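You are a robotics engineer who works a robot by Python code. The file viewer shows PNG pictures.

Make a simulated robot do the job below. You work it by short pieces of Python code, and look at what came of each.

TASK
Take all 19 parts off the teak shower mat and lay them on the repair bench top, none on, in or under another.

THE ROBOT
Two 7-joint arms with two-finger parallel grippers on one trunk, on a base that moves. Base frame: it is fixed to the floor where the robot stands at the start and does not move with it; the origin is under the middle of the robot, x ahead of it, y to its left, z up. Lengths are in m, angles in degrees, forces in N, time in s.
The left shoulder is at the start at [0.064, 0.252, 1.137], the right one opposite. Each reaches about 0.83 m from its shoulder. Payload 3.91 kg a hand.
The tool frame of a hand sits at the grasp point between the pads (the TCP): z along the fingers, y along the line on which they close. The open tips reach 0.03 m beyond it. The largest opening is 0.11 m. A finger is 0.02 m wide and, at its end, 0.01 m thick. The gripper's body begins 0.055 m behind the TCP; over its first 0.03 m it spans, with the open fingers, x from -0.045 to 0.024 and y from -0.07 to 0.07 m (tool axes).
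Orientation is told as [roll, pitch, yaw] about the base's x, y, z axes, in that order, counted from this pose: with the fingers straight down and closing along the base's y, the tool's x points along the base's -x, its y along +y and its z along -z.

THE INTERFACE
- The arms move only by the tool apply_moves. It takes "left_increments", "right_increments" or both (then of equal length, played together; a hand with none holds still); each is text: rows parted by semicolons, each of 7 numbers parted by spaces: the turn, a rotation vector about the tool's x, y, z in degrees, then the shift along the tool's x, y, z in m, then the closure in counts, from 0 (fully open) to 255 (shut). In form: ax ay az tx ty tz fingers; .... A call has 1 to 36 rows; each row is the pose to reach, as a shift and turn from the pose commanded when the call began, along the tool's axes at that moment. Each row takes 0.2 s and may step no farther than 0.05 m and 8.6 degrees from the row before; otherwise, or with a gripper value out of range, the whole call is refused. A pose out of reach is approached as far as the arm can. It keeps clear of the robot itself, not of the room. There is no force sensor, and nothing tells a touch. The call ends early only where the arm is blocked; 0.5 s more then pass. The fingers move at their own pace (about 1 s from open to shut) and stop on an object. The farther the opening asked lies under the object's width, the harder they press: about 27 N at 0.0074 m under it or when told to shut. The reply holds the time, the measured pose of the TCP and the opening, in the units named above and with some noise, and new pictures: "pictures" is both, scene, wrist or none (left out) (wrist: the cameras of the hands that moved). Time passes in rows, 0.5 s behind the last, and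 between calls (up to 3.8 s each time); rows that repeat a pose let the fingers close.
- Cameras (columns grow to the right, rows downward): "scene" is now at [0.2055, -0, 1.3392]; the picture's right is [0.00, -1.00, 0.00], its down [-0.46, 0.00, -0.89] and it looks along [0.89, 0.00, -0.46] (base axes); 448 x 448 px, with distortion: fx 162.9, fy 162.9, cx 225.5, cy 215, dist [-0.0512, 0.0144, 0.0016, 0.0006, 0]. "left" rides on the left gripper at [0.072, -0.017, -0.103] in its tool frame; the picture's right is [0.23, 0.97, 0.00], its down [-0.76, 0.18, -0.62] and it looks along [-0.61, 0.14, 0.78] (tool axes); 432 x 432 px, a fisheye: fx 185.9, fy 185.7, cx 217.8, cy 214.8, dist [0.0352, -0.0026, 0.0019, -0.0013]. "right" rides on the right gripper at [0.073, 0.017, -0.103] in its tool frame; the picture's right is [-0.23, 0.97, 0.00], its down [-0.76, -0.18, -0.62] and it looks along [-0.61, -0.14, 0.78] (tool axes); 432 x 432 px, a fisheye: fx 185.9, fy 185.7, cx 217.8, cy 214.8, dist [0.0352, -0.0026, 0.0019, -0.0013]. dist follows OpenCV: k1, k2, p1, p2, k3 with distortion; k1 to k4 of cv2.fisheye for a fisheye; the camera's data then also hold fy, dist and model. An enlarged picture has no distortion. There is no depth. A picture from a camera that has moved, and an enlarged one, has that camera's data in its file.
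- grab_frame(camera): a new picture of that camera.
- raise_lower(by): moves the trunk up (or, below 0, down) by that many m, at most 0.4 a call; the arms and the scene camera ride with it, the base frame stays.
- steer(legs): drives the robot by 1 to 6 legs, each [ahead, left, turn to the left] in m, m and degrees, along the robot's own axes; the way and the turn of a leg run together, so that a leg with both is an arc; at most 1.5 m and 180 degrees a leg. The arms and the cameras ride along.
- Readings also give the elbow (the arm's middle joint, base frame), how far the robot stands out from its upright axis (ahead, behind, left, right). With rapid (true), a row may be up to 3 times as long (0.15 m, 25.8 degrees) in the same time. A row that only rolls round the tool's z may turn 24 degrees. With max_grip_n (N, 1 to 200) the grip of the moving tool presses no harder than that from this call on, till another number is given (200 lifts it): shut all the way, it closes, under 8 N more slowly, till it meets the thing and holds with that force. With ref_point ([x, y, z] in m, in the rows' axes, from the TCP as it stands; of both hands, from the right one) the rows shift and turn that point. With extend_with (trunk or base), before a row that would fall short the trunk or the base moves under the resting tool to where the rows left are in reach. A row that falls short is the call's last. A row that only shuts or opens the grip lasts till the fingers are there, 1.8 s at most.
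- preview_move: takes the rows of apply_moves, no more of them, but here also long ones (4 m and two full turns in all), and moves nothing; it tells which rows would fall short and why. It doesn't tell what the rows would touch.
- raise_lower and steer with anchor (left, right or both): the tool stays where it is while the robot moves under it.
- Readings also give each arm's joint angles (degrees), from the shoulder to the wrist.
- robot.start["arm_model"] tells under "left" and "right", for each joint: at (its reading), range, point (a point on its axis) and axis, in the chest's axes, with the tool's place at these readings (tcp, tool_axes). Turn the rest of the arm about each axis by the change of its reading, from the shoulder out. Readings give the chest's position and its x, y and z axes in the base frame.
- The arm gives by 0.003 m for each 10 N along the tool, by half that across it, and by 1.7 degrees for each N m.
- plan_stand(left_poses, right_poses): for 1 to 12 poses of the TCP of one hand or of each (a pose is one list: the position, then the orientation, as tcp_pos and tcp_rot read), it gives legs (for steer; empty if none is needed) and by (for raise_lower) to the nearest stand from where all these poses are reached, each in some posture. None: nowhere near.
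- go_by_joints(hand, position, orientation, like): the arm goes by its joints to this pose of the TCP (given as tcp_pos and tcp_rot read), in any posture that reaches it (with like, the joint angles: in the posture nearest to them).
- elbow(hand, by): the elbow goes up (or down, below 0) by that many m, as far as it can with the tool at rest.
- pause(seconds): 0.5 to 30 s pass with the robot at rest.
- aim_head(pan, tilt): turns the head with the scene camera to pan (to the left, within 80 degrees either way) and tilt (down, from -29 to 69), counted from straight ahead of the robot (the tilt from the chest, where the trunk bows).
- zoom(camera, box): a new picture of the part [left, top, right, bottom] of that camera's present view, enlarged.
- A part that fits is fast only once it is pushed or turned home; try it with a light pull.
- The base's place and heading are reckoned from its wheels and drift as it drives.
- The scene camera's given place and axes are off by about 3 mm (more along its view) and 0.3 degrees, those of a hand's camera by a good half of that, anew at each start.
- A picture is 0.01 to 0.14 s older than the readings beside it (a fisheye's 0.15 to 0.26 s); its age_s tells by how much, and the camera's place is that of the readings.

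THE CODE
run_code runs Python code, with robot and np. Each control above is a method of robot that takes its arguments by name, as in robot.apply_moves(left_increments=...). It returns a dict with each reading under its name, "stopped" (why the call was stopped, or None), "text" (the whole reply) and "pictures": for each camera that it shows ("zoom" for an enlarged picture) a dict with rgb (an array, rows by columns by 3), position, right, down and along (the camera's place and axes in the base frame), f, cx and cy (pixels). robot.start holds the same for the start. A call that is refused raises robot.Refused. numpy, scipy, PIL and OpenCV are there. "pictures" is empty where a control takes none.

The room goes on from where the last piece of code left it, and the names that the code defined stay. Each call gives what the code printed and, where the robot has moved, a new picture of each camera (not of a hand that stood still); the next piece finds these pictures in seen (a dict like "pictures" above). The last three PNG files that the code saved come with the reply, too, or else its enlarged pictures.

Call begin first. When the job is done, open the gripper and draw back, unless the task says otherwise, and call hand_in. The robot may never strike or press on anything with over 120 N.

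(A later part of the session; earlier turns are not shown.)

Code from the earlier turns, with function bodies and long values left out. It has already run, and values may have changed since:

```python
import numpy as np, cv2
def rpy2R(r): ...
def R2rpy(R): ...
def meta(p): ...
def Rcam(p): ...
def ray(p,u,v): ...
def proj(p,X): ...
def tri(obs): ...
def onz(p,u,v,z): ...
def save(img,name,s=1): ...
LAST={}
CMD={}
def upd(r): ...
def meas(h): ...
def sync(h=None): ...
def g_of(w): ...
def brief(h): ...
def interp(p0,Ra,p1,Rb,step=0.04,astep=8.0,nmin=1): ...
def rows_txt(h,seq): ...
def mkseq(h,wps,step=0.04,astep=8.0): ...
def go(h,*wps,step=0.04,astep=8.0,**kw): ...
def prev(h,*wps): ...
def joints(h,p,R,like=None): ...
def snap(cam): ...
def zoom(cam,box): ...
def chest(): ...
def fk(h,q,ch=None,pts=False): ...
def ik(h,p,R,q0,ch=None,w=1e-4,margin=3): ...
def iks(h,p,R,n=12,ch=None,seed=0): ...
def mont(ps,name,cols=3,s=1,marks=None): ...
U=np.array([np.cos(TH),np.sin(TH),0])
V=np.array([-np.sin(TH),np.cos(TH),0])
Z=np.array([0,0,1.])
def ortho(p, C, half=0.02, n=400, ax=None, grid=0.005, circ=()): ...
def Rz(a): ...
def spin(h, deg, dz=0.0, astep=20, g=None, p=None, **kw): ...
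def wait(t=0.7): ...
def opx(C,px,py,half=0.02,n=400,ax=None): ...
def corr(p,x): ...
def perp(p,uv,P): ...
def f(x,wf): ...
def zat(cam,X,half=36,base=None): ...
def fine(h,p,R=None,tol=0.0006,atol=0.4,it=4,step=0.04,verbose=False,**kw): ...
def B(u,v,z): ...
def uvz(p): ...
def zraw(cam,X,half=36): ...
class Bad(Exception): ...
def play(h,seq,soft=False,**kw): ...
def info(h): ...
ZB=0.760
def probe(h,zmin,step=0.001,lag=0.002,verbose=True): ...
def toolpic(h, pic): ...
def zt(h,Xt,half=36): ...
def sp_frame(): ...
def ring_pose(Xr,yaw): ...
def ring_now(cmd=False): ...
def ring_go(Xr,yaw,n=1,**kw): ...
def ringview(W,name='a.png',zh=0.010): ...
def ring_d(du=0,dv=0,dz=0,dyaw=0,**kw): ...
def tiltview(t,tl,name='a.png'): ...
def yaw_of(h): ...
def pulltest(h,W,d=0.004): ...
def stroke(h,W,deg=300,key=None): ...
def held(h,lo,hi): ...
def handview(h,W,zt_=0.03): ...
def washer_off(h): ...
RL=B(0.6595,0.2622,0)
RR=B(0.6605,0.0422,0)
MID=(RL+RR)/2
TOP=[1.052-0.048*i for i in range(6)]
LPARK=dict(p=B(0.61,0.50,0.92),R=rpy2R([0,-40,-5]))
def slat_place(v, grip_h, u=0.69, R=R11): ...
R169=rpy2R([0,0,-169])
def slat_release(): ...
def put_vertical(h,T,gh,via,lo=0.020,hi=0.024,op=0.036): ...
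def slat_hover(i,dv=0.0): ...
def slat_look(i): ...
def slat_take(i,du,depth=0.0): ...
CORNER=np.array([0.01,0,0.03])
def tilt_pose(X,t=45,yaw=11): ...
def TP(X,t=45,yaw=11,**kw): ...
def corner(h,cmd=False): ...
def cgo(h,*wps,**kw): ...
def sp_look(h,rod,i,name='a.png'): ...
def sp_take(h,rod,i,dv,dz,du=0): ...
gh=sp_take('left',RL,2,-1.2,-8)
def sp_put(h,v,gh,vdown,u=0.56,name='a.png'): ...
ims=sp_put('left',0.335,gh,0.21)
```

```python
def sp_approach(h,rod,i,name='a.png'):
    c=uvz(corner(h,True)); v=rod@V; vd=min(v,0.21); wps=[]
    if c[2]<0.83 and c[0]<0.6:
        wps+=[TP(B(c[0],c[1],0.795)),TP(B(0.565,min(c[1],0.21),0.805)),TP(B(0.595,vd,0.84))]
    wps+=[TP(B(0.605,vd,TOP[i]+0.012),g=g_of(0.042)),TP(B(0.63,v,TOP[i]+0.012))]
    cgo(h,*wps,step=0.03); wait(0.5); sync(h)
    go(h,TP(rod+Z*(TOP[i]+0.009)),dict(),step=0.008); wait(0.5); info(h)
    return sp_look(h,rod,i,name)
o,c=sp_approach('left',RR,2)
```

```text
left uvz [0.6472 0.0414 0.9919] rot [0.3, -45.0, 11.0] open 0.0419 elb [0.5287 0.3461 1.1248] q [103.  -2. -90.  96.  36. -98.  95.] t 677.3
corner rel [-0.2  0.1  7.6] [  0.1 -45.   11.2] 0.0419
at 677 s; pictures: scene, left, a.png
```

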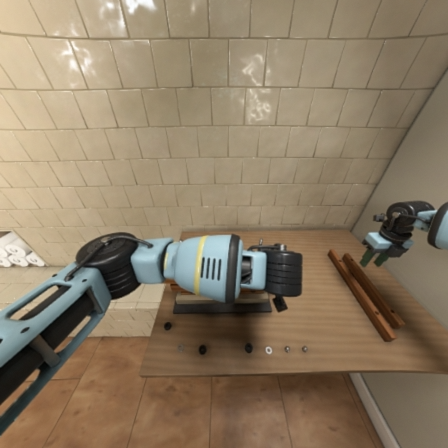

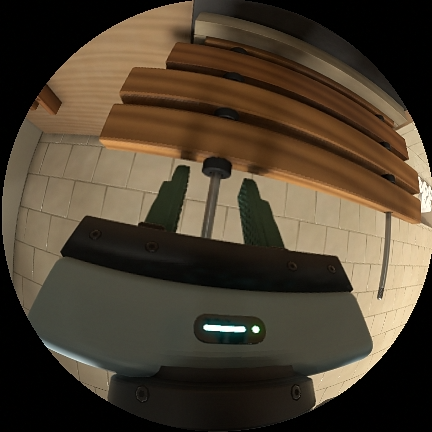

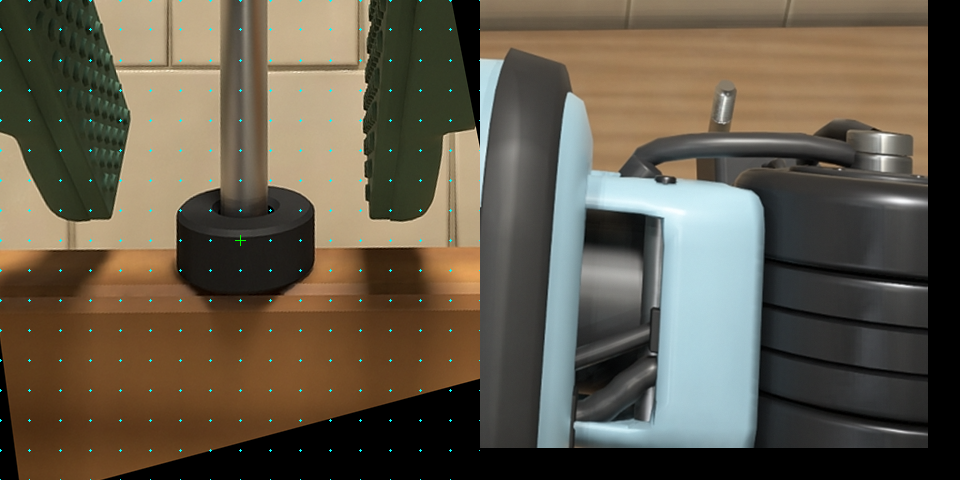

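```python
gh=sp_take('left',RR,2,-0.7,-6.5); print(gh)
ims=sp_put('left',-0.03,gh,0.04); mont(ims,'c.png')
```

```text
corner rel [-0.1  0.1  0.2] [  0.2 -44.9  11.1] 0.0216
  z 0.9704 [1.  0.6 0.9] 0.0216 [0.3, -45.0, 10.9]
  z 1.0282 [-1.1 -0.2 -1.3] 0.0216 [0.4, -45.0, 11.0]
  z 1.0827 [-0.3  1.2 -0.8] 0.0216 [0.1, -45.1, 11.0]
0.0015160195378820518
!! None ["left hand out of reach, approached as far as the arm can: row 17 (row 17: the arm would meet the robot's body; short by 0.011 m and 0.0 degrees)"]
left t 687.1 pos [0.5389, 0.0828, 0.815] rot [0.0, -45.1, 11.0] open 0.0216 q [89.3, -18.3, -113.1, 83.6, 27.4, -91.4, 115.6] elb [0.4235, 0.3508, 1.0461] stop None
Traceback (most recent call last):
  File "code102", line 2, in <module>
    ims=sp_put('left',-0.03,gh,0.04); mont(ims,'c.png')
  File "code100", line 6, in sp_put
    go(h,*wps,step=0.03); held(h,0.020,0.024); wait(0.5); sync(h)
    ~~^^^^^^^^^^^^^^^^^^
  File "code29", line 12, in play
    if r.get('bad') and not soft: brief(h); raise Bad(h)
                                            ^^^^^^^^^^^^
Bad: left
at 687 s; pictures: scene, left, b.png, a.png
```

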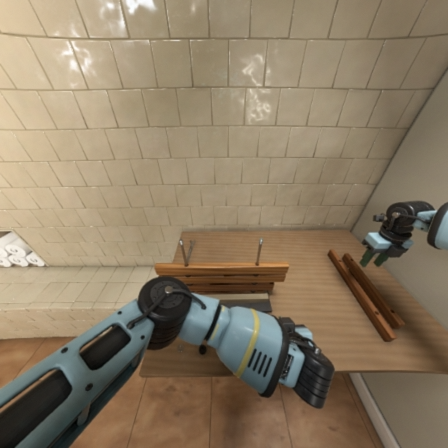

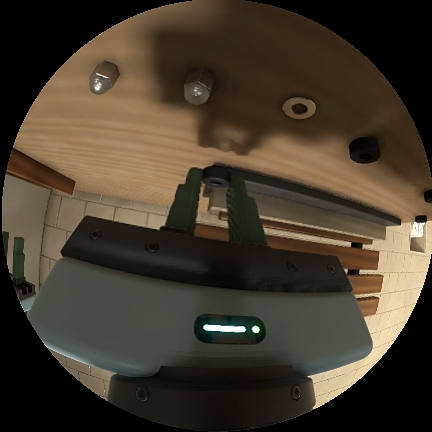

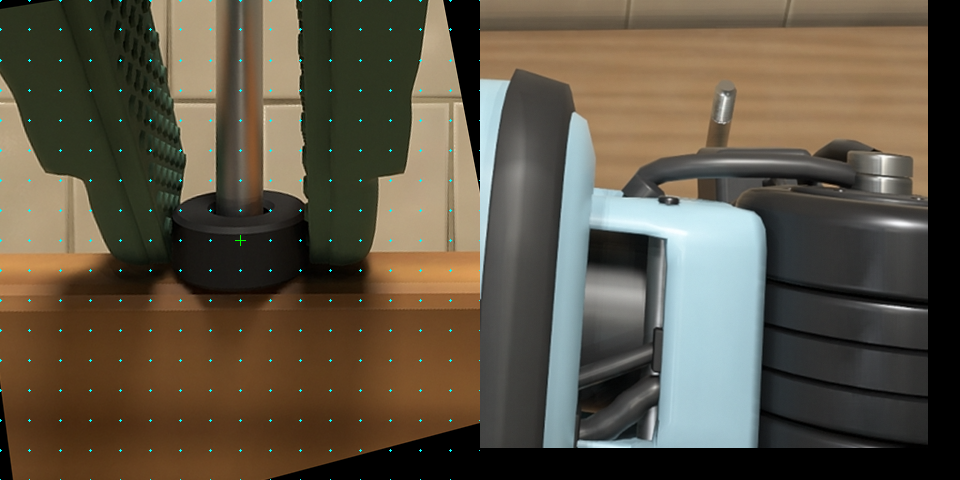

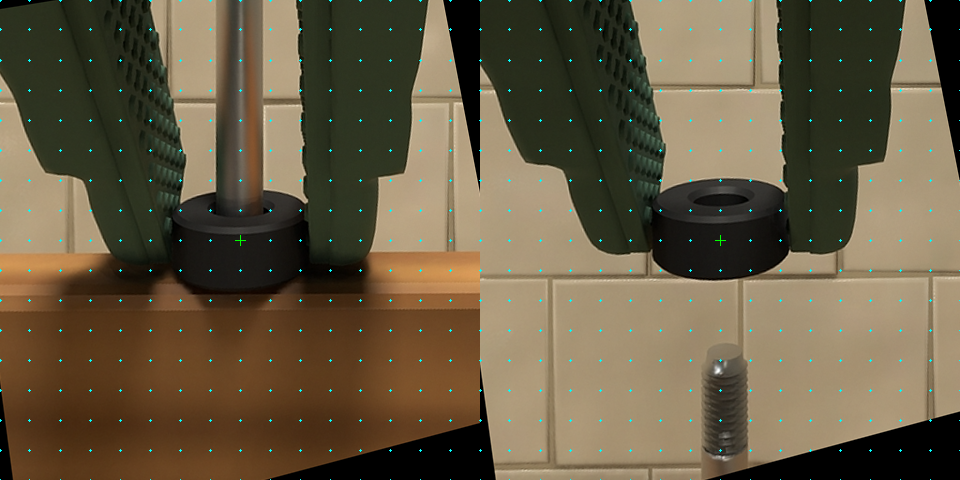

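```python
def sp_down(h,u,v,gh,yaw=11):
    wait(0.5); sync(h)
    go(h,TP(B(u,v,ZB+gh+0.005),yaw=yaw),dict(),step=0.008)
    dzc=CMD[h][0][2]-corner(h,True)[2]
    log=probe(h,ZB+gh+dzc-0.006,lag=0.0016,verbose=False); zc,zm=log[-1]; print('touch',[(round(float(a-dzc),4),round(float(b-dzc),4)) for a,b in log[-4:]])
    go(h,dict(d=Z*max(0,zm-zc-0.001))); wait(0.5); a=zat(h,B(u,v,0.765),half=50)
    go(h,dict(g=g_of(0.033)),dict(),dict()); go(h,dict(d=Z*0.025),step=0.01); wait(0.5)
    b=zat(h,B(u,v,0.765),half=50); info(h)
    return [ortho(x,B(u,v,0.77),half=0.04,n=400,ax=(-V,Z)) for x in (a,b)]
def sp_put(h,v,gh,vdown,u=0.56,yaw=11):
    z=corner(h,True)[2]
    wps=[TP(B(0.60,vdown,z)),TP(B(0.595,vdown,0.84)),TP(B(u,vdown,0.80),yaw=yaw),TP(B(u,v,0.785),yaw=yaw)]
    t=prev(h,*wps,TP(B(u,v,0.758),yaw=yaw))
    if not t.startswith('every'): print(t); raise Bad('reach')
    go(h,*wps,step=0.03); held(h,0.020,0.024)
    return sp_down(h,u,v,gh,yaw)
cgo('left',TP(B(0.56,-0.015,0.79),yaw=0),TP(B(0.56,-0.025,0.785),yaw=-10),astep=5)
ims=sp_down('left',0.56,-0.025,gh,-10); mont(ims,'a.png')
```

```text
touch [(0.7655, 0.766), (0.7645, 0.765), (0.7635, 0.765), (0.7625, 0.7646)]
left uvz [ 0.5476 -0.0185  0.8171] rot [0.1, -45.2, -10.1] open 0.0329 elb [0.5045 0.2981 1.0698] q [  94.  -11. -116.   93.   23.  -77.  106.] t 695.3
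at 695 s; pictures: scene, left, a.png
```

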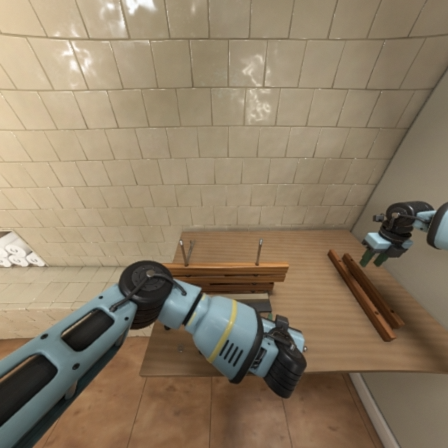

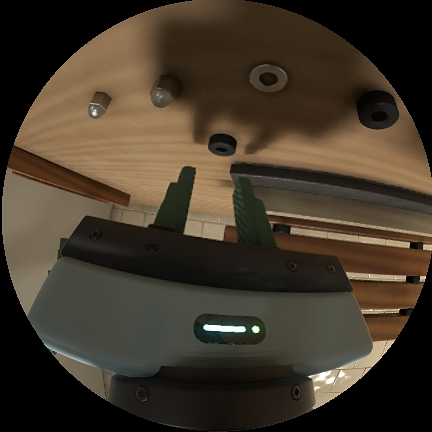

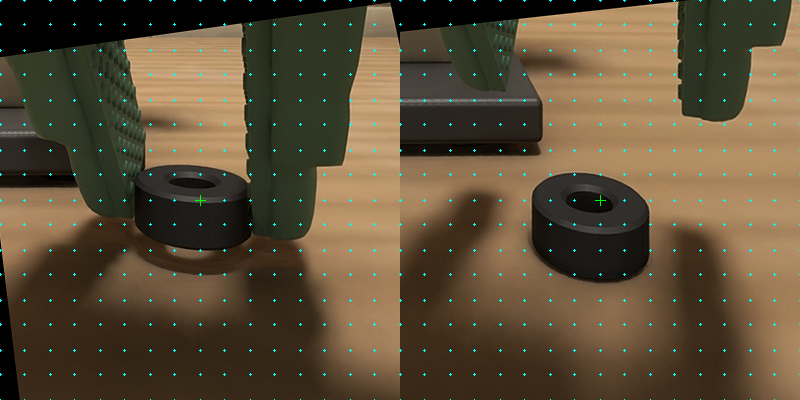

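```python
def touch(h,zexp,step=0.0012):
    # step down until the measured height has stopped following, near the expected height
    log=[]
    while True:
        go(h,dict(d=-Z*step)); zc=CMD[h][0][2]; zm=meas(h)[0][2]; log.append((zc,zm))
        if len(log)>=3 and log[-3][1]-zm<0.0008 and (zm<zexp+0.0018 or zm-zc>0.0045): break
        if zc<zexp-0.006: break
    print('touch',[(round(float(a-zexp)*1000,1),round(float(b-zexp)*1000,1)) for a,b in log[-5:]])
    return log
def probe(h,zmin,step=0.0012,lag=None,verbose=False): return touch(h,zmin+0.006,step)
def lpark():
    c=uvz(corner('left',True))
    cgo('left',TP(B(0.565,max(c[1],0.03),0.805),yaw=0),TP(B(0.57,max(c[1],0.2),0.81)),TP(B(0.575,0.40,0.81)),TP(B(0.60,0.50,0.84),t=42,yaw=0),LPARK,step=0.035)
lpark(); info('left')
def fore_clear(h):
    p,R,P=fk(h,LAST[h+'_joint angles'],pts=True); w=P[5]; e=np.array(LAST[h+'_elbow']); out=[]
    for rod in (RL,RR):
        d=[]
        for s in np.linspace(0.07,np.linalg.norm(e-w),30):
            x=w+(e-w)/np.linalg.norm(e-w)*s; d.append(np.linalg.norm(x-(rod+Z*np.clip(x[2],0.8,1.065))))
        out.append(round(min(d),3))
    return out
sync('right'); go('right',dict(p=B(0.66,-0.22,1.06))); spin('right',80,astep=20)
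pt=slat_hover(2,dv=-0.015); print(fore_clear('right'))
```

```text
left uvz [0.6086 0.4997 0.9201] rot [0.1, -40.1, -5.3] open 0.0329 elb [0.2731 0.7224 1.1724] q [ 114.   83. -116.  127.   45.  -39.   49.] t 699.6
right uvz [0.6611 0.1392 0.9976] rot [0.0, -0.2, -78.5] open 0.0498 elb [ 0.5276 -0.1289  1.2571] q [ 129.    8. -111.   82.  -71.   74.  -22.] t 708.1
tool [0.6598 0.1389 0.9994] [  0.0216   0.0145 -78.5668]
[np.float64(0.232), np.float64(0.146)]
at 708 s; pictures: scene, right, left, a.png
```

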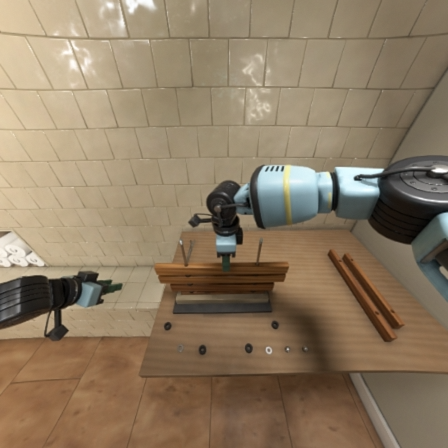

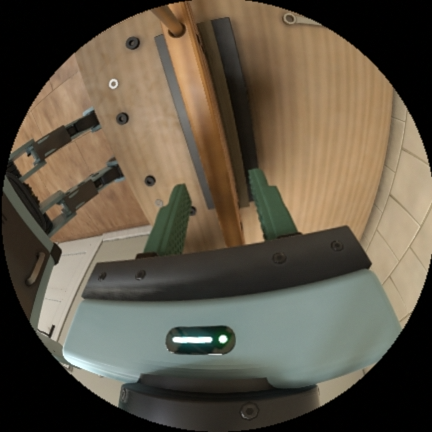

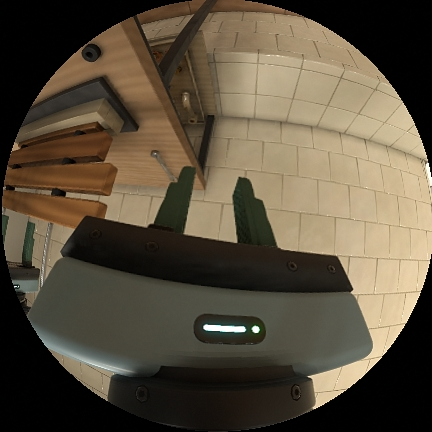

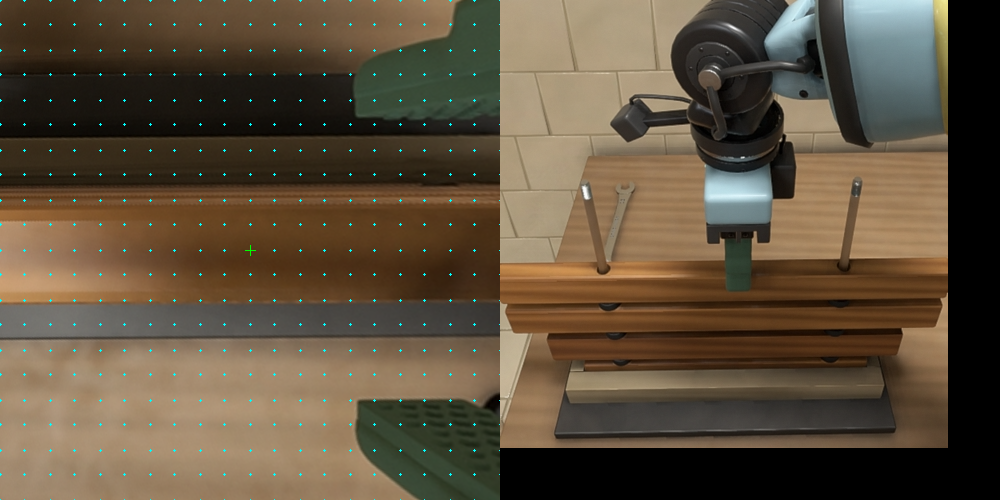

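```python
gh,s=slat_take(2,-0.0005,depth=0.004); mont([s],'a.png',s=1.3); print(gh)
```

```text
right uvz [0.6605 0.1388 0.9607] rot [0.0, -0.2, -78.5] open 0.0498 elb [ 0.5303 -0.1242  1.2402] q [ 125.    7. -113.   82.  -74.   72.  -21.] t 709.4
  z 0.9735 [1.5 0.  0.9] 0.0201 [0.0, -0.2, -78.5] [ 0.5265 -0.1248  1.2455]
  z 1.0136 [-0.8  0.6  1. ] 0.0201 [0.0, -0.2, -78.5] [ 0.5211 -0.1294  1.2658]
  z 1.0552 [0.6 1.2 2.6] 0.0201 [0.0, -0.2, -78.5] [ 0.519  -0.131   1.2833]
  z 1.0958 [-0.5 -0.5  3.2] 0.0201 [0.0, -0.2, -78.5] [ 0.5113 -0.1267  1.3041]
  z 1.1294 [0.  1.8 0.6] 0.0201 [0.0, -0.2, -78.5] [ 0.5069 -0.1291  1.3161]
0.04259999999999997
at 718 s; pictures: scene, right, a.png
```

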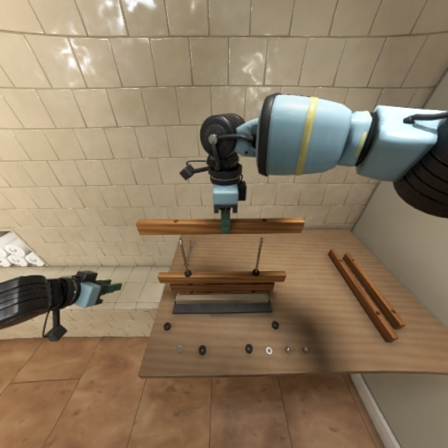

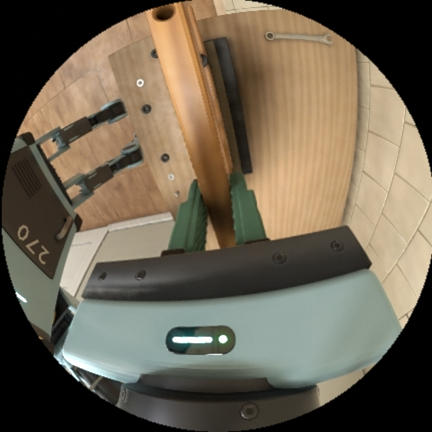

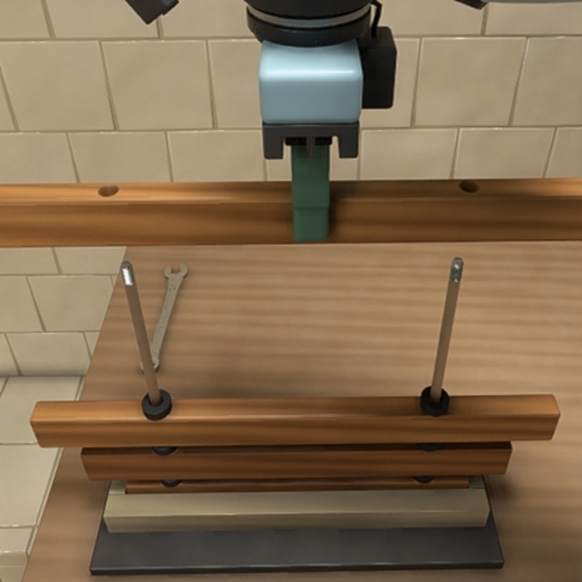

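```python
log=slat_place(-0.31,gh,u=0.685,R=R169); slat_release(); wait(0.5)
s=zat('scene',B(0.69,-0.36,0.78),half=60); mont([s],'b.png')
def from_park(i):
    sync('left')
    cgo('left',TP(B(0.66,0.48,1.02),g=g_of(0.042)),TP(B(0.66,0.40,1.09)),TP(B(0.635,RL@V,1.09)),TP(B(0.632,RL@V,TOP[i]+0.012)),step=0.03); wait(0.5); sync('left')
    go('left',TP(RL+Z*(TOP[i]+0.009)),dict(),step=0.008); wait(0.5); info('left')
    return sp_look('left',RL,i)
o,c=from_park(3)
```

```text
touch [(2.4, 2.6), (1.2, 1.2), (0.0, 0.2), (-1.2, -0.5), (-2.4, -0.5)]
right uvz [ 0.6847 -0.3065  0.8021] rot [0.0, -0.2, -169.2] open 0.0201 elb [ 0.4287 -0.3538  1.1578] q [ 111.   51. -124.   71.  -78.   57.   17.] t 730.9
left uvz [0.6459 0.262  0.9457] rot [0.1, -45.0, 11.3] open 0.0418 elb [0.4994 0.5488 1.1902] q [ 117.   33. -114.  125.   34.  -79.  107.] t 741.7
corner rel [0.4 0.9 9. ] [ -0.  -44.9  11.5] 0.0418
at 742 s; pictures: scene, right, left, b.png, a.png
```

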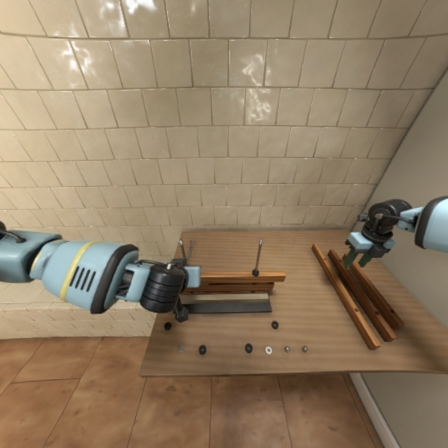

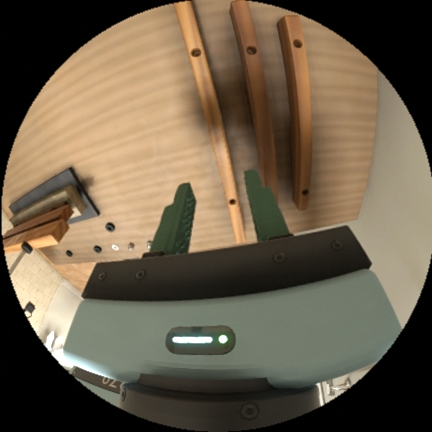

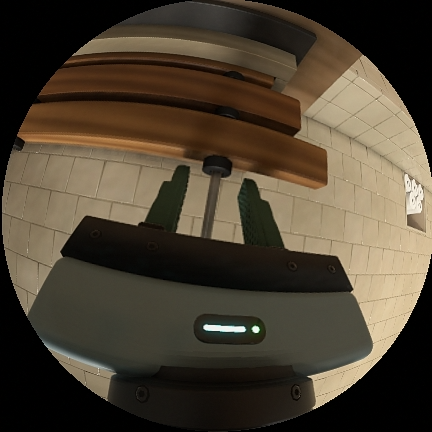

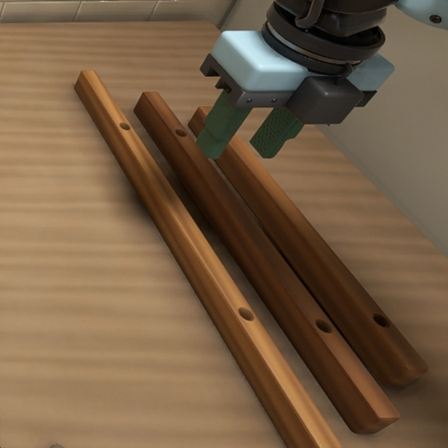

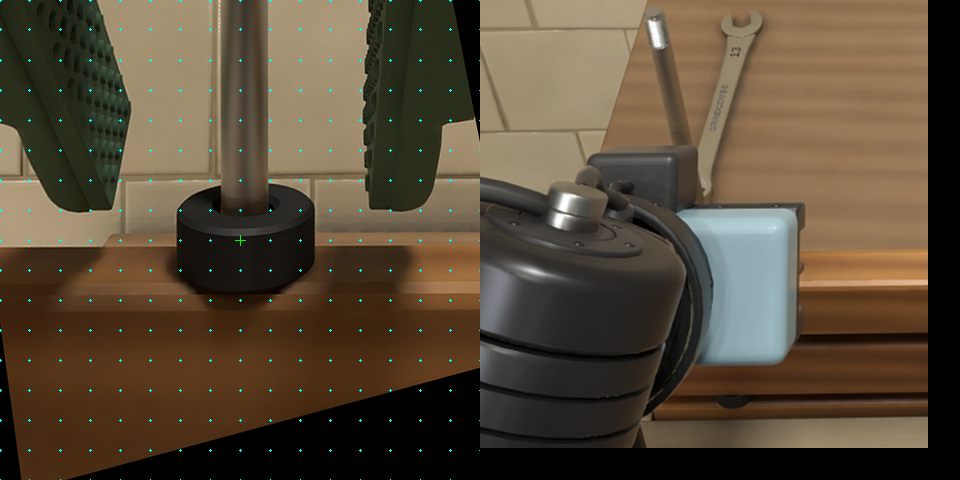

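```python
gh=sp_take('left',RL,3,-0.8,-7.7); print(gh)
ims=sp_put('left',0.283,gh,0.21); mont(ims,'c.png')
o,c=sp_approach('left',RR,3,'d.png')
```

```text
corner rel [ 1.2 -0.2  0.3] [ -0.  -44.9  11.5] 0.0221
  z 0.9212 [ 0.1  0.6 -0.4] 0.0221 [0.1, -45.0, 11.3]
  z 0.9813 [-0.   1.  -0.3] 0.0221 [0.1, -45.0, 11.3]
  z 1.0416 [0.5 2.2 0. ] 0.0221 [0.1, -45.0, 11.3]
  z 1.085 [0.7 1.5 0.1] 0.0221 [0.1, -45.0, 11.3]
0.001615761062086274
touch [(1.4, 0.6), (0.2, 1.1), (-1.0, -0.9), (-2.2, -1.1), (-3.4, -1.2)]
touch [(0.7618, 0.7627), (0.7606, 0.7607), (0.7594, 0.7605), (0.7582, 0.7604)]
left uvz [0.546  0.284  0.8133] rot [-0.5, -45.1, 11.3] open 0.0328 elb [0.4802 0.556  1.0815] q [  96.   33. -124.  129.    7.  -87.  118.] t 760.6
left uvz [0.6453 0.0414 0.9453] rot [-0.3, -45.0, 10.7] open 0.0417 elb [0.5314 0.3496 1.1181] q [102.  -2. -98.  95.  35. -92. 100.] t 766.2
corner rel [-0.3  0.8  7.7] [ -0.4 -45.   11.1] 0.0417
at 766 s; pictures: scene, left, a.png, c.png, d.png
```

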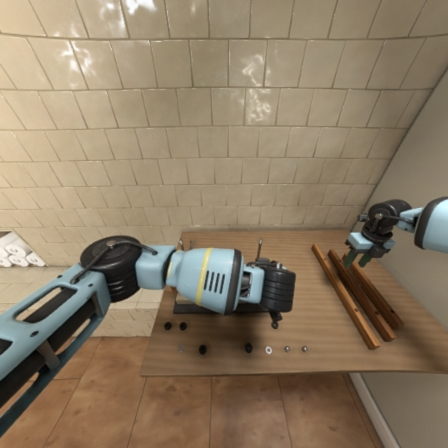

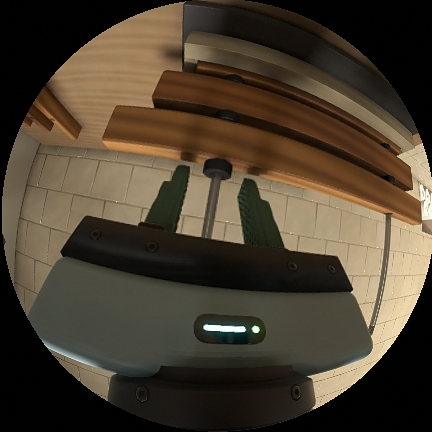

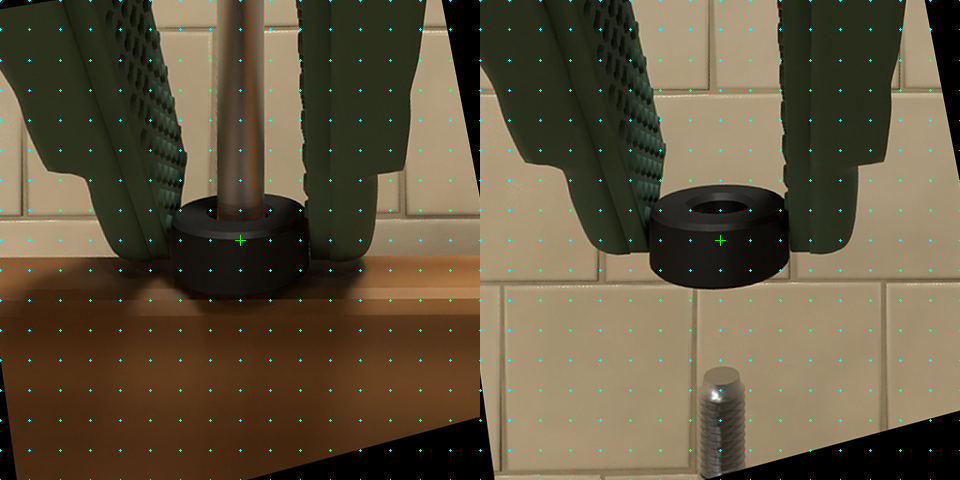

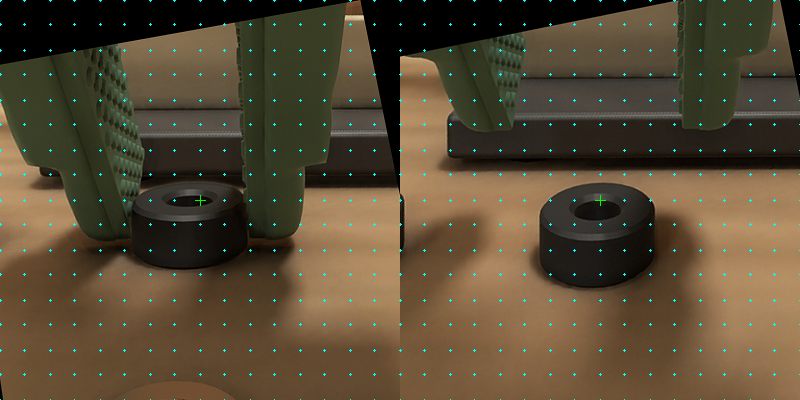

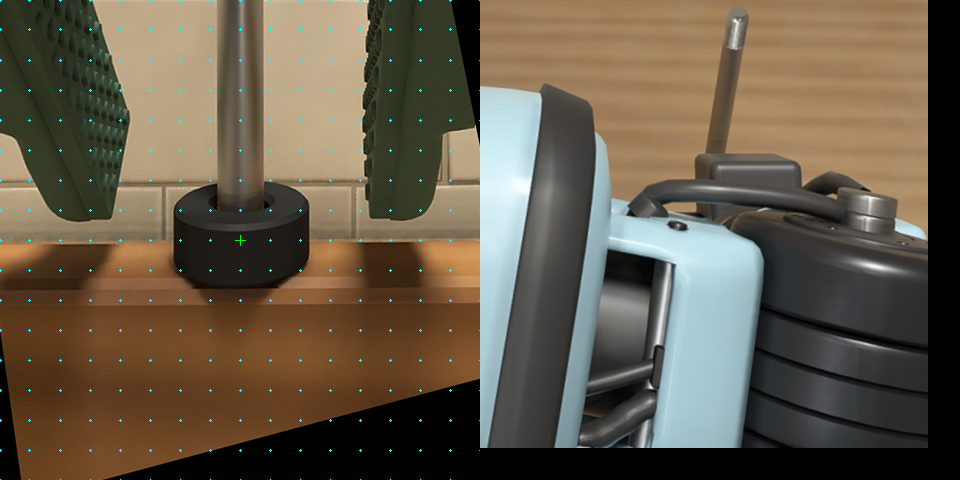

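```python
gh=sp_take('left',RR,3,0,-5.5); print(gh)
ims=sp_put('left',0.027,gh,0.04,yaw=-3); mont(ims,'c.png')
lpark()
# forearm clearance for the two low slats, by the arm model
for i in (3,4):
  for yaw,dv in ((-79,-0.012),(-259,0.02),(-259,0.035)):
    p=MID+dv*V+Z*(TOP[i]+0.008); R=rpy2R([0,0,yaw])
    for q0 in ([125,7,-113,82,-74,72,-21],[135,3,-135,82,-60,62,-21]):
        q0=np.array(q0,float); q0[6]+=(-79-yaw)
        q,e=ik('right',p,R,q0); P=fk('right',q,pts=True)[2]; w=P[5]; el=P[3]
        d=[np.linalg.norm(x-(RR+Z*np.clip(x[2],0.8,1.065))) for x in [w+(el-w)/np.linalg.norm(el-w)*s for s in np.linspace(0.07,0.3,30)]]
        print(i,yaw,dv,np.round(q),round(e,4),uvz(el),round(min(d),3))
```

```text
corner rel [-1.3 -0.5  1.5] [ -0.4 -45.   10.9] 0.0218
  z 0.923 [-1.3  0.8 -0.1] 0.0218 [-0.3, -45.0, 10.7]
  z 0.9833 [-1.7  0.6  0.2] 0.0218 [-0.3, -45.0, 10.8]
  z 1.0431 [-2.5 -0.3 -0. ] 0.0218 [-0.3, -45.0, 10.7]
  z 1.0849 [-2.3  1.4 -0.8] 0.0218 [-0.3, -45.0, 10.7]
0.0031160195378820976
touch [(3.8, -1.0), (2.6, -0.5), (1.4, -1.0)]
touch [(0.7669, 0.7621), (0.7657, 0.7626), (0.7645, 0.7621)]
left uvz [0.5451 0.0295 0.8121] rot [-0.2, -44.9, -2.9] open 0.0328 elb [0.5164 0.3231 1.081 ] q [  98.   -8. -120.  100.   25.  -82.  116.] t 782.9
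3 -79 -0.012 [ 121.    6. -115.   81.  -77.   68.  -20.] 0.0 [ 0.5341 -0.1198  1.2152] 0.082
3 -79 -0.012 [ 131.    0. -130.   81.  -61.   57.  -25.] 0.0 [ 0.5245 -0.0884  1.2633] 0.095
3 -259 0.02 [ 120.    1. -114.   76.  -77.   69.  160.] 0.0 [ 0.5345 -0.091   1.2073] 0.096
3 -259 0.02 [ 128.   -3. -126.   76.  -63.   60.  156.] 0.0 [ 0.5262 -0.0672  1.2477] 0.109
3 -259 0.035 [ 118.   -1. -111.   73.  -78.   71.  160.] 0.0 [ 0.5343 -0.079   1.1988] 0.1
3 -259 0.035 [ 125.   -5. -123.   73.  -65.   63.  157.] 0.0 [ 0.5275 -0.0597  1.2356] 0.114
4 -79 -0.012 [ 116.    5. -118.   78.  -80.   64.  -20.] 0.0 [ 0.5362 -0.112   1.1862] 0.053
4 -79 -0.012 [ 125.   -2. -133.   78.  -64.   53.  -25.] 0.0 [ 0.5304 -0.079   1.2326] 0.066
4 -259 0.02 [ 115.   -0. -116.   73.  -79.   66.  160.] 0.0 [ 0.5352 -0.0827  1.1795] 0.07
4 -259 0.02 [ 122.   -5. -129.   73.  -66.   57.  157.] 0.0 [ 0.5303 -0.0593  1.2158] 0.082
4 -259 0.035 [ 114.   -3. -116.   70.  -79.   66.  160.] 0.0 [ 0.5338 -0.0688  1.1757] 0.078
4 -259 0.035 [ 122.   -8. -130.   70.  -63.   57.  156.] 0.0 [ 0.5275 -0.0432  1.2151] 0.093
at 787 s; pictures: scene, left, b.png, a.png, c.png
```

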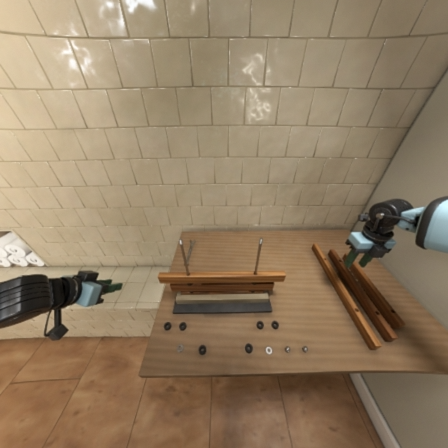

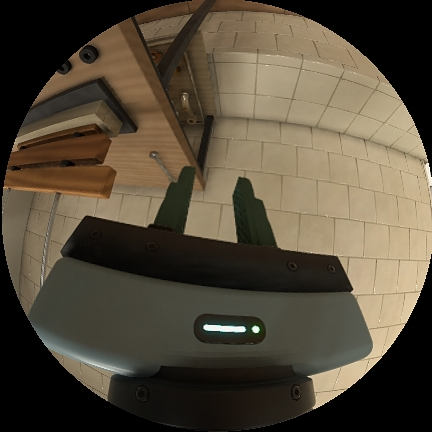

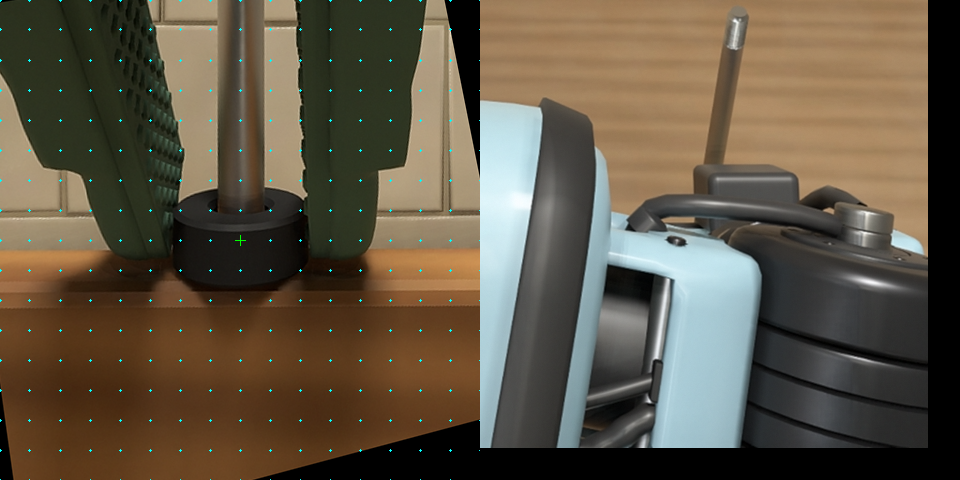

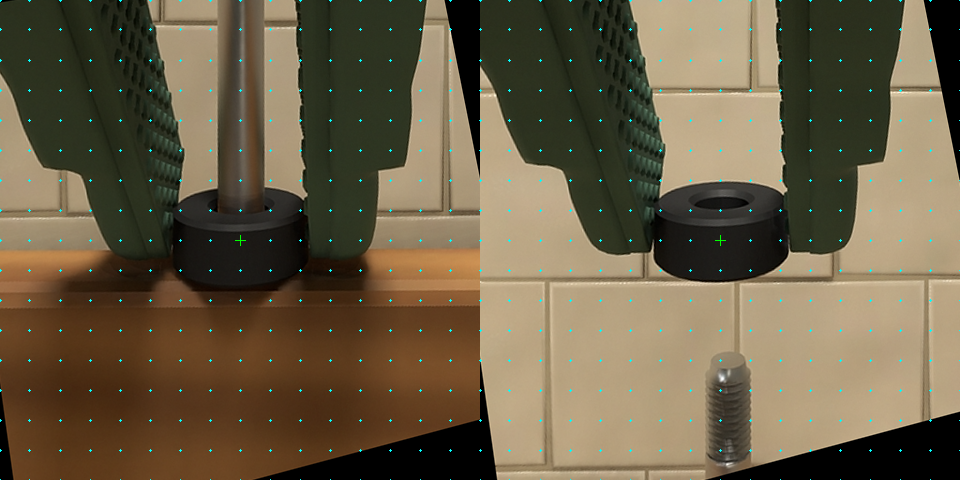

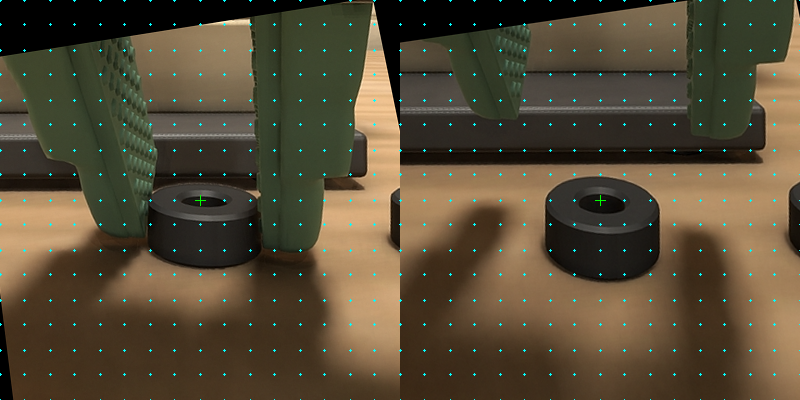

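```python
RS2=rpy2R([0,0,-259+0.3])
def slat_hover2(i,dv,zh):
    h='right'; C=MID+dv*V; sync(h)
    go(h,dict(p=B(0.66,-0.22,1.08),g=g_of(0.05))); spin(h,-258.7-((yaw_of(h)+90)%360-90-360),astep=15)
    cgo(h,dict(p=B(0.65,-0.08,1.13),R=RS2),dict(p=C+Z*1.125)); wait(0.5); sync(h)
    go(h,dict(p=C+Z*zh,R=RS2),dict(),step=0.02); wait(0.6); info(h); print(fore_clear(h))
def slat_look2(i):
    h='right'
    t,w=zt(h,np.array([0.03,0,0.04]),half=70); Rt=Rcam(w)@Rcam(t).T; pt=w['position']-Rt@t['position']; print('tool',uvz(pt),R2rpy(Rt))
    mont([ortho(w,np.r_[(pt-0.025*V)[:2],TOP[i]],half=0.05,n=500,grid=0.005),zat('scene',MID+Z*(TOP[i]+0.1),half=65)],'a.png')
print(yaw_of('right'),LAST['right_joint angles'])
slat_hover2(3,0.03,TOP[3]+0.05); slat_look2(3)
```

```text
-168.99999999999997 [129.4, 57.4, -123.8, 82.0, -77.8, 72.5, 19.9]
right uvz [0.6624 0.182  0.958 ] rot [0.1, 0.1, 101.6] open 0.0498 elb [ 0.526  -0.0772  1.2565] q [ 128.   -2. -119.   74.  -65.   67.  156.] t 795.8
[np.float64(0.176), np.float64(0.137)]
tool [0.662  0.1832 0.9587] [  0.1162   0.0631 101.4563]
at 796 s; pictures: scene, right, a.png
```

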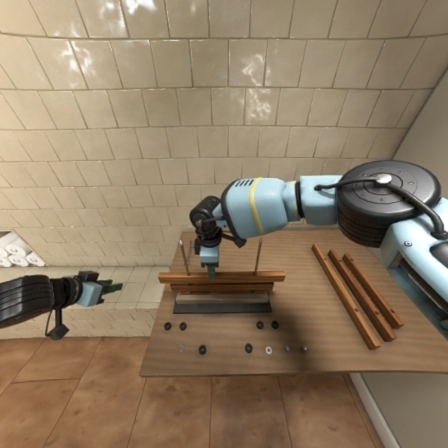

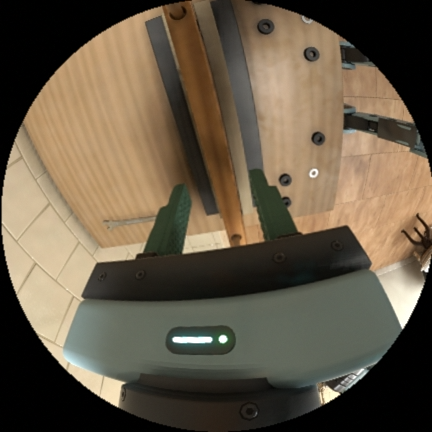

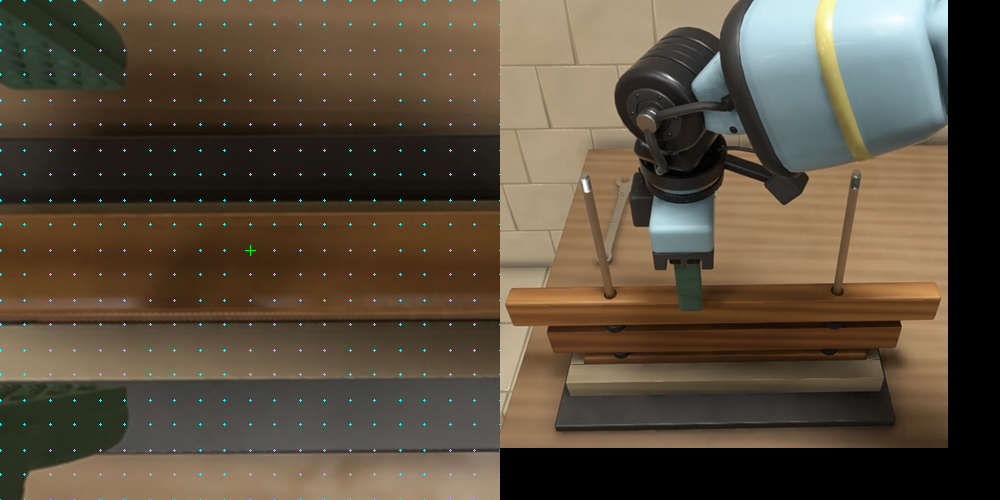

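```python
gh,s=slat_take(3,-0.0024,depth=0.005); mont([s],'a.png',s=1.3); print(gh)
```

```text
right uvz [0.6572 0.1789 0.9129] rot [0.1, 0.1, 101.6] open 0.0498 elb [ 0.5266 -0.0682  1.2311] q [ 124.   -3. -122.   74.  -68.   64.  158.] t 797.2
  z 0.9246 [ 0.8  1.1 -0.5] 0.02 [0.1, 0.0, 101.6] [ 0.5285 -0.0705  1.2395]
  z 0.9662 [1.  1.4 1.1] 0.02 [0.1, 0.0, 101.6] [ 0.5234 -0.0806  1.261 ]
  z 1.0049 [ 1.4  0.5 -0.2] 0.02 [0.1, 0.0, 101.6] [ 0.5196 -0.0831  1.2792]
  z 1.046 [0.8 2.7 0.9] 0.02 [0.0, 0.0, 101.6] [ 0.5119 -0.084   1.2984]
  z 1.0848 [ 2.   1.9 -0.3] 0.02 [0.1, 0.0, 101.6] [ 0.5063 -0.0859  1.3166]
  z 1.1244 [ 2.4  1.  -0.7] 0.02 [0.1, 0.0, 101.6] [ 0.4992 -0.0825  1.3301]
  z 1.1306 [2.6 1.3 0.4] 0.02 [0.1, 0.0, 101.6] [ 0.4962 -0.0822  1.334 ]
0.04310000000000003
at 807 s; pictures: scene, right, a.png
```

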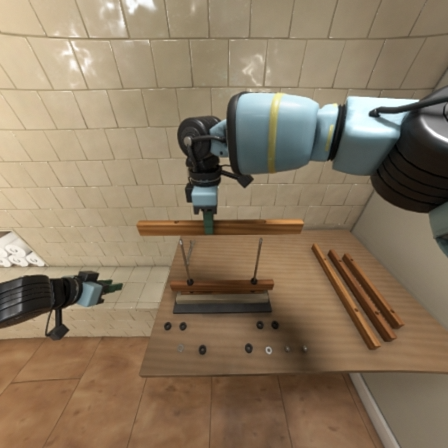

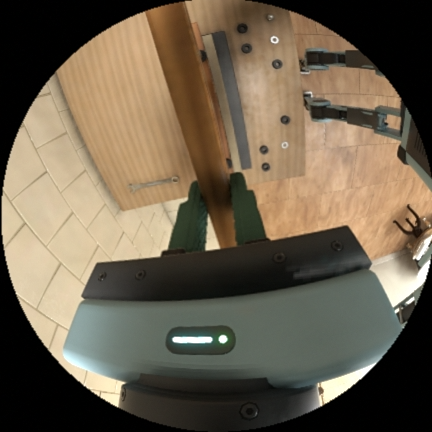

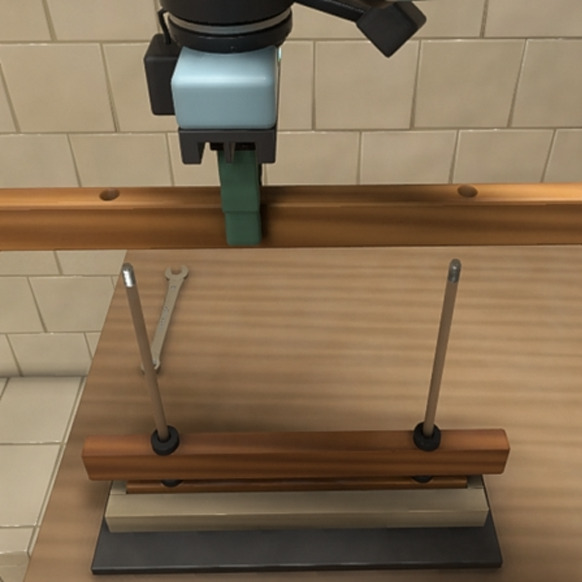

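```python
log=slat_place(-0.245,gh,u=0.675,R=R169); slat_release(); wait(0.5)
s=zat('scene',B(0.69,-0.33,0.78),half=60); mont([s],'b.png')
o,c=from_park(4)
```

```text
touch [(4.8, 3.2), (3.6, 2.2), (2.4, 1.2), (1.2, 1.1), (0.0, 0.5)]
right uvz [ 0.6776 -0.2463  0.8036] rot [-0.3, 0.0, -169.1] open 0.02 elb [ 0.4301 -0.3503  1.1514] q [ 107.   50. -118.   79.  -87.   58.   29.] t 820.0
left uvz [0.6443 0.2613 0.8969] rot [0.2, -45.3, 10.7] open 0.0418 elb [0.5025 0.5389 1.1624] q [ 109.   31. -118.  120.   26.  -76.  109.] t 830.8
corner rel [-0.4 -0.2  7.5] [  0.  -45.2  11. ] 0.0418
at 831 s; pictures: scene, right, left, b.png, a.png
```

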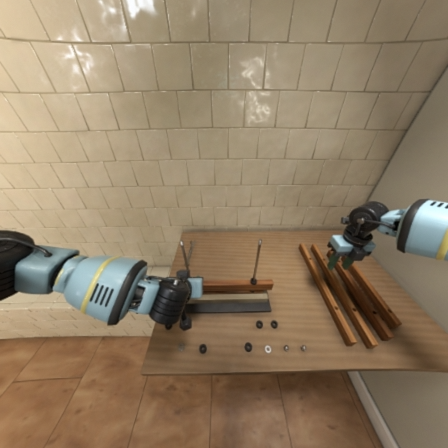

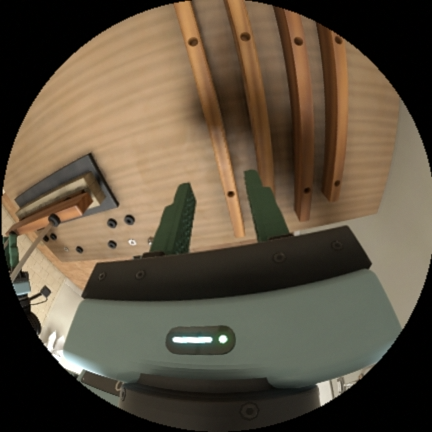

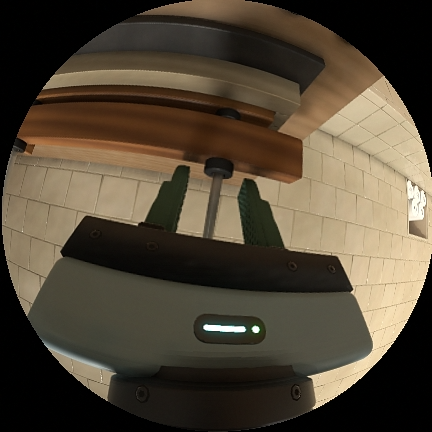

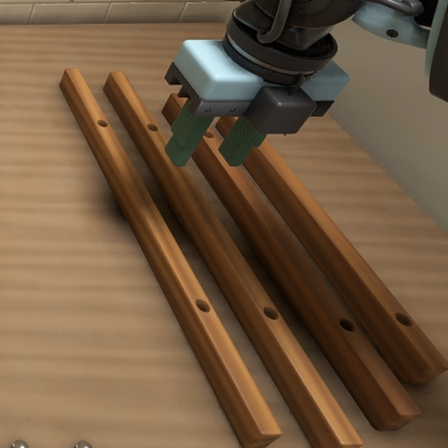

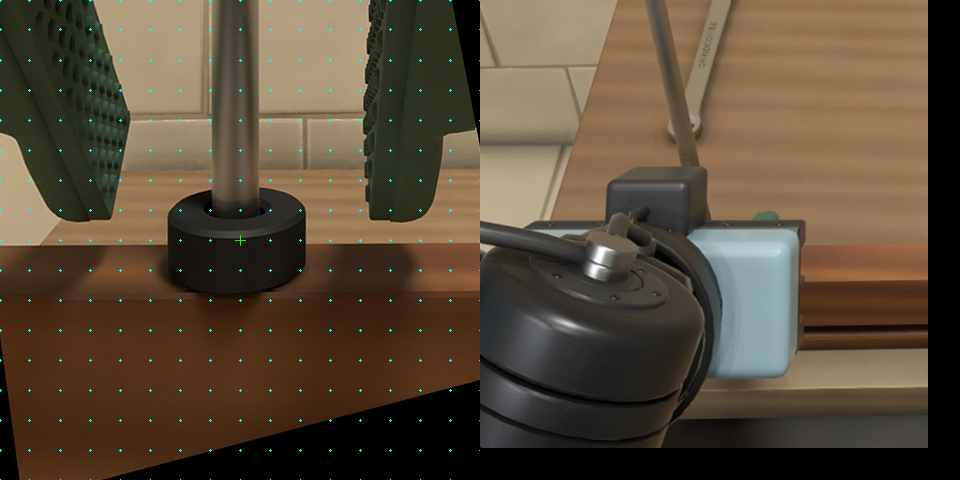

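```python
gh=sp_take('left',RL,4,0.8,-6.2); print(gh)
ims=sp_put('left',0.231,gh,0.21); mont(ims,'c.png')
o,c=sp_approach('left',RR,4,'d.png')
```

```text
corner rel [0.4 1.2 1. ] [  0.  -45.   10.9] 0.0217
  z 0.8738 [-0.  -0.6 -1. ] 0.0217 [0.2, -44.8, 10.7]
  z 0.9355 [0.9 0.1 0.7] 0.0217 [0.1, -44.8, 10.7]
  z 0.9956 [ 0.4 -0.8  0.8] 0.0217 [0.2, -44.8, 10.7]
  z 1.0535 [ 0.4  0.8 -1.3] 0.0217 [0.2, -44.8, 10.7]
  z 1.085 [ 1.   1.  -0.8] 0.0217 [0.2, -44.9, 10.7]
0.0027911215273670464
touch [(0.2, 1.0), (-1.0, -1.1), (-2.2, -1.9), (-3.4, -1.9), (-4.6, -2.0)]
touch [(0.7618, 0.7617), (0.7606, 0.7609), (0.7594, 0.7609), (0.7582, 0.7608)]
left uvz [0.5464 0.2317 0.8148] rot [-0.4, -44.8, 11.1] open 0.0327 elb [0.5046 0.4925 1.0863] q [  96.   22. -125.  124.   13.  -89.  123.] t 851.0
left uvz [0.6441 0.0426 0.8963] rot [-0.2, -44.7, 11.1] open 0.0418 elb [0.5208 0.34   1.1105] q [ 100.   -4. -105.   91.   34.  -86.  106.] t 855.8
corner rel [-1.2 -0.8  7.4] [ -0.4 -44.7  11.3] 0.0418
at 856 s; pictures: scene, left, a.png, c.png, d.png
```

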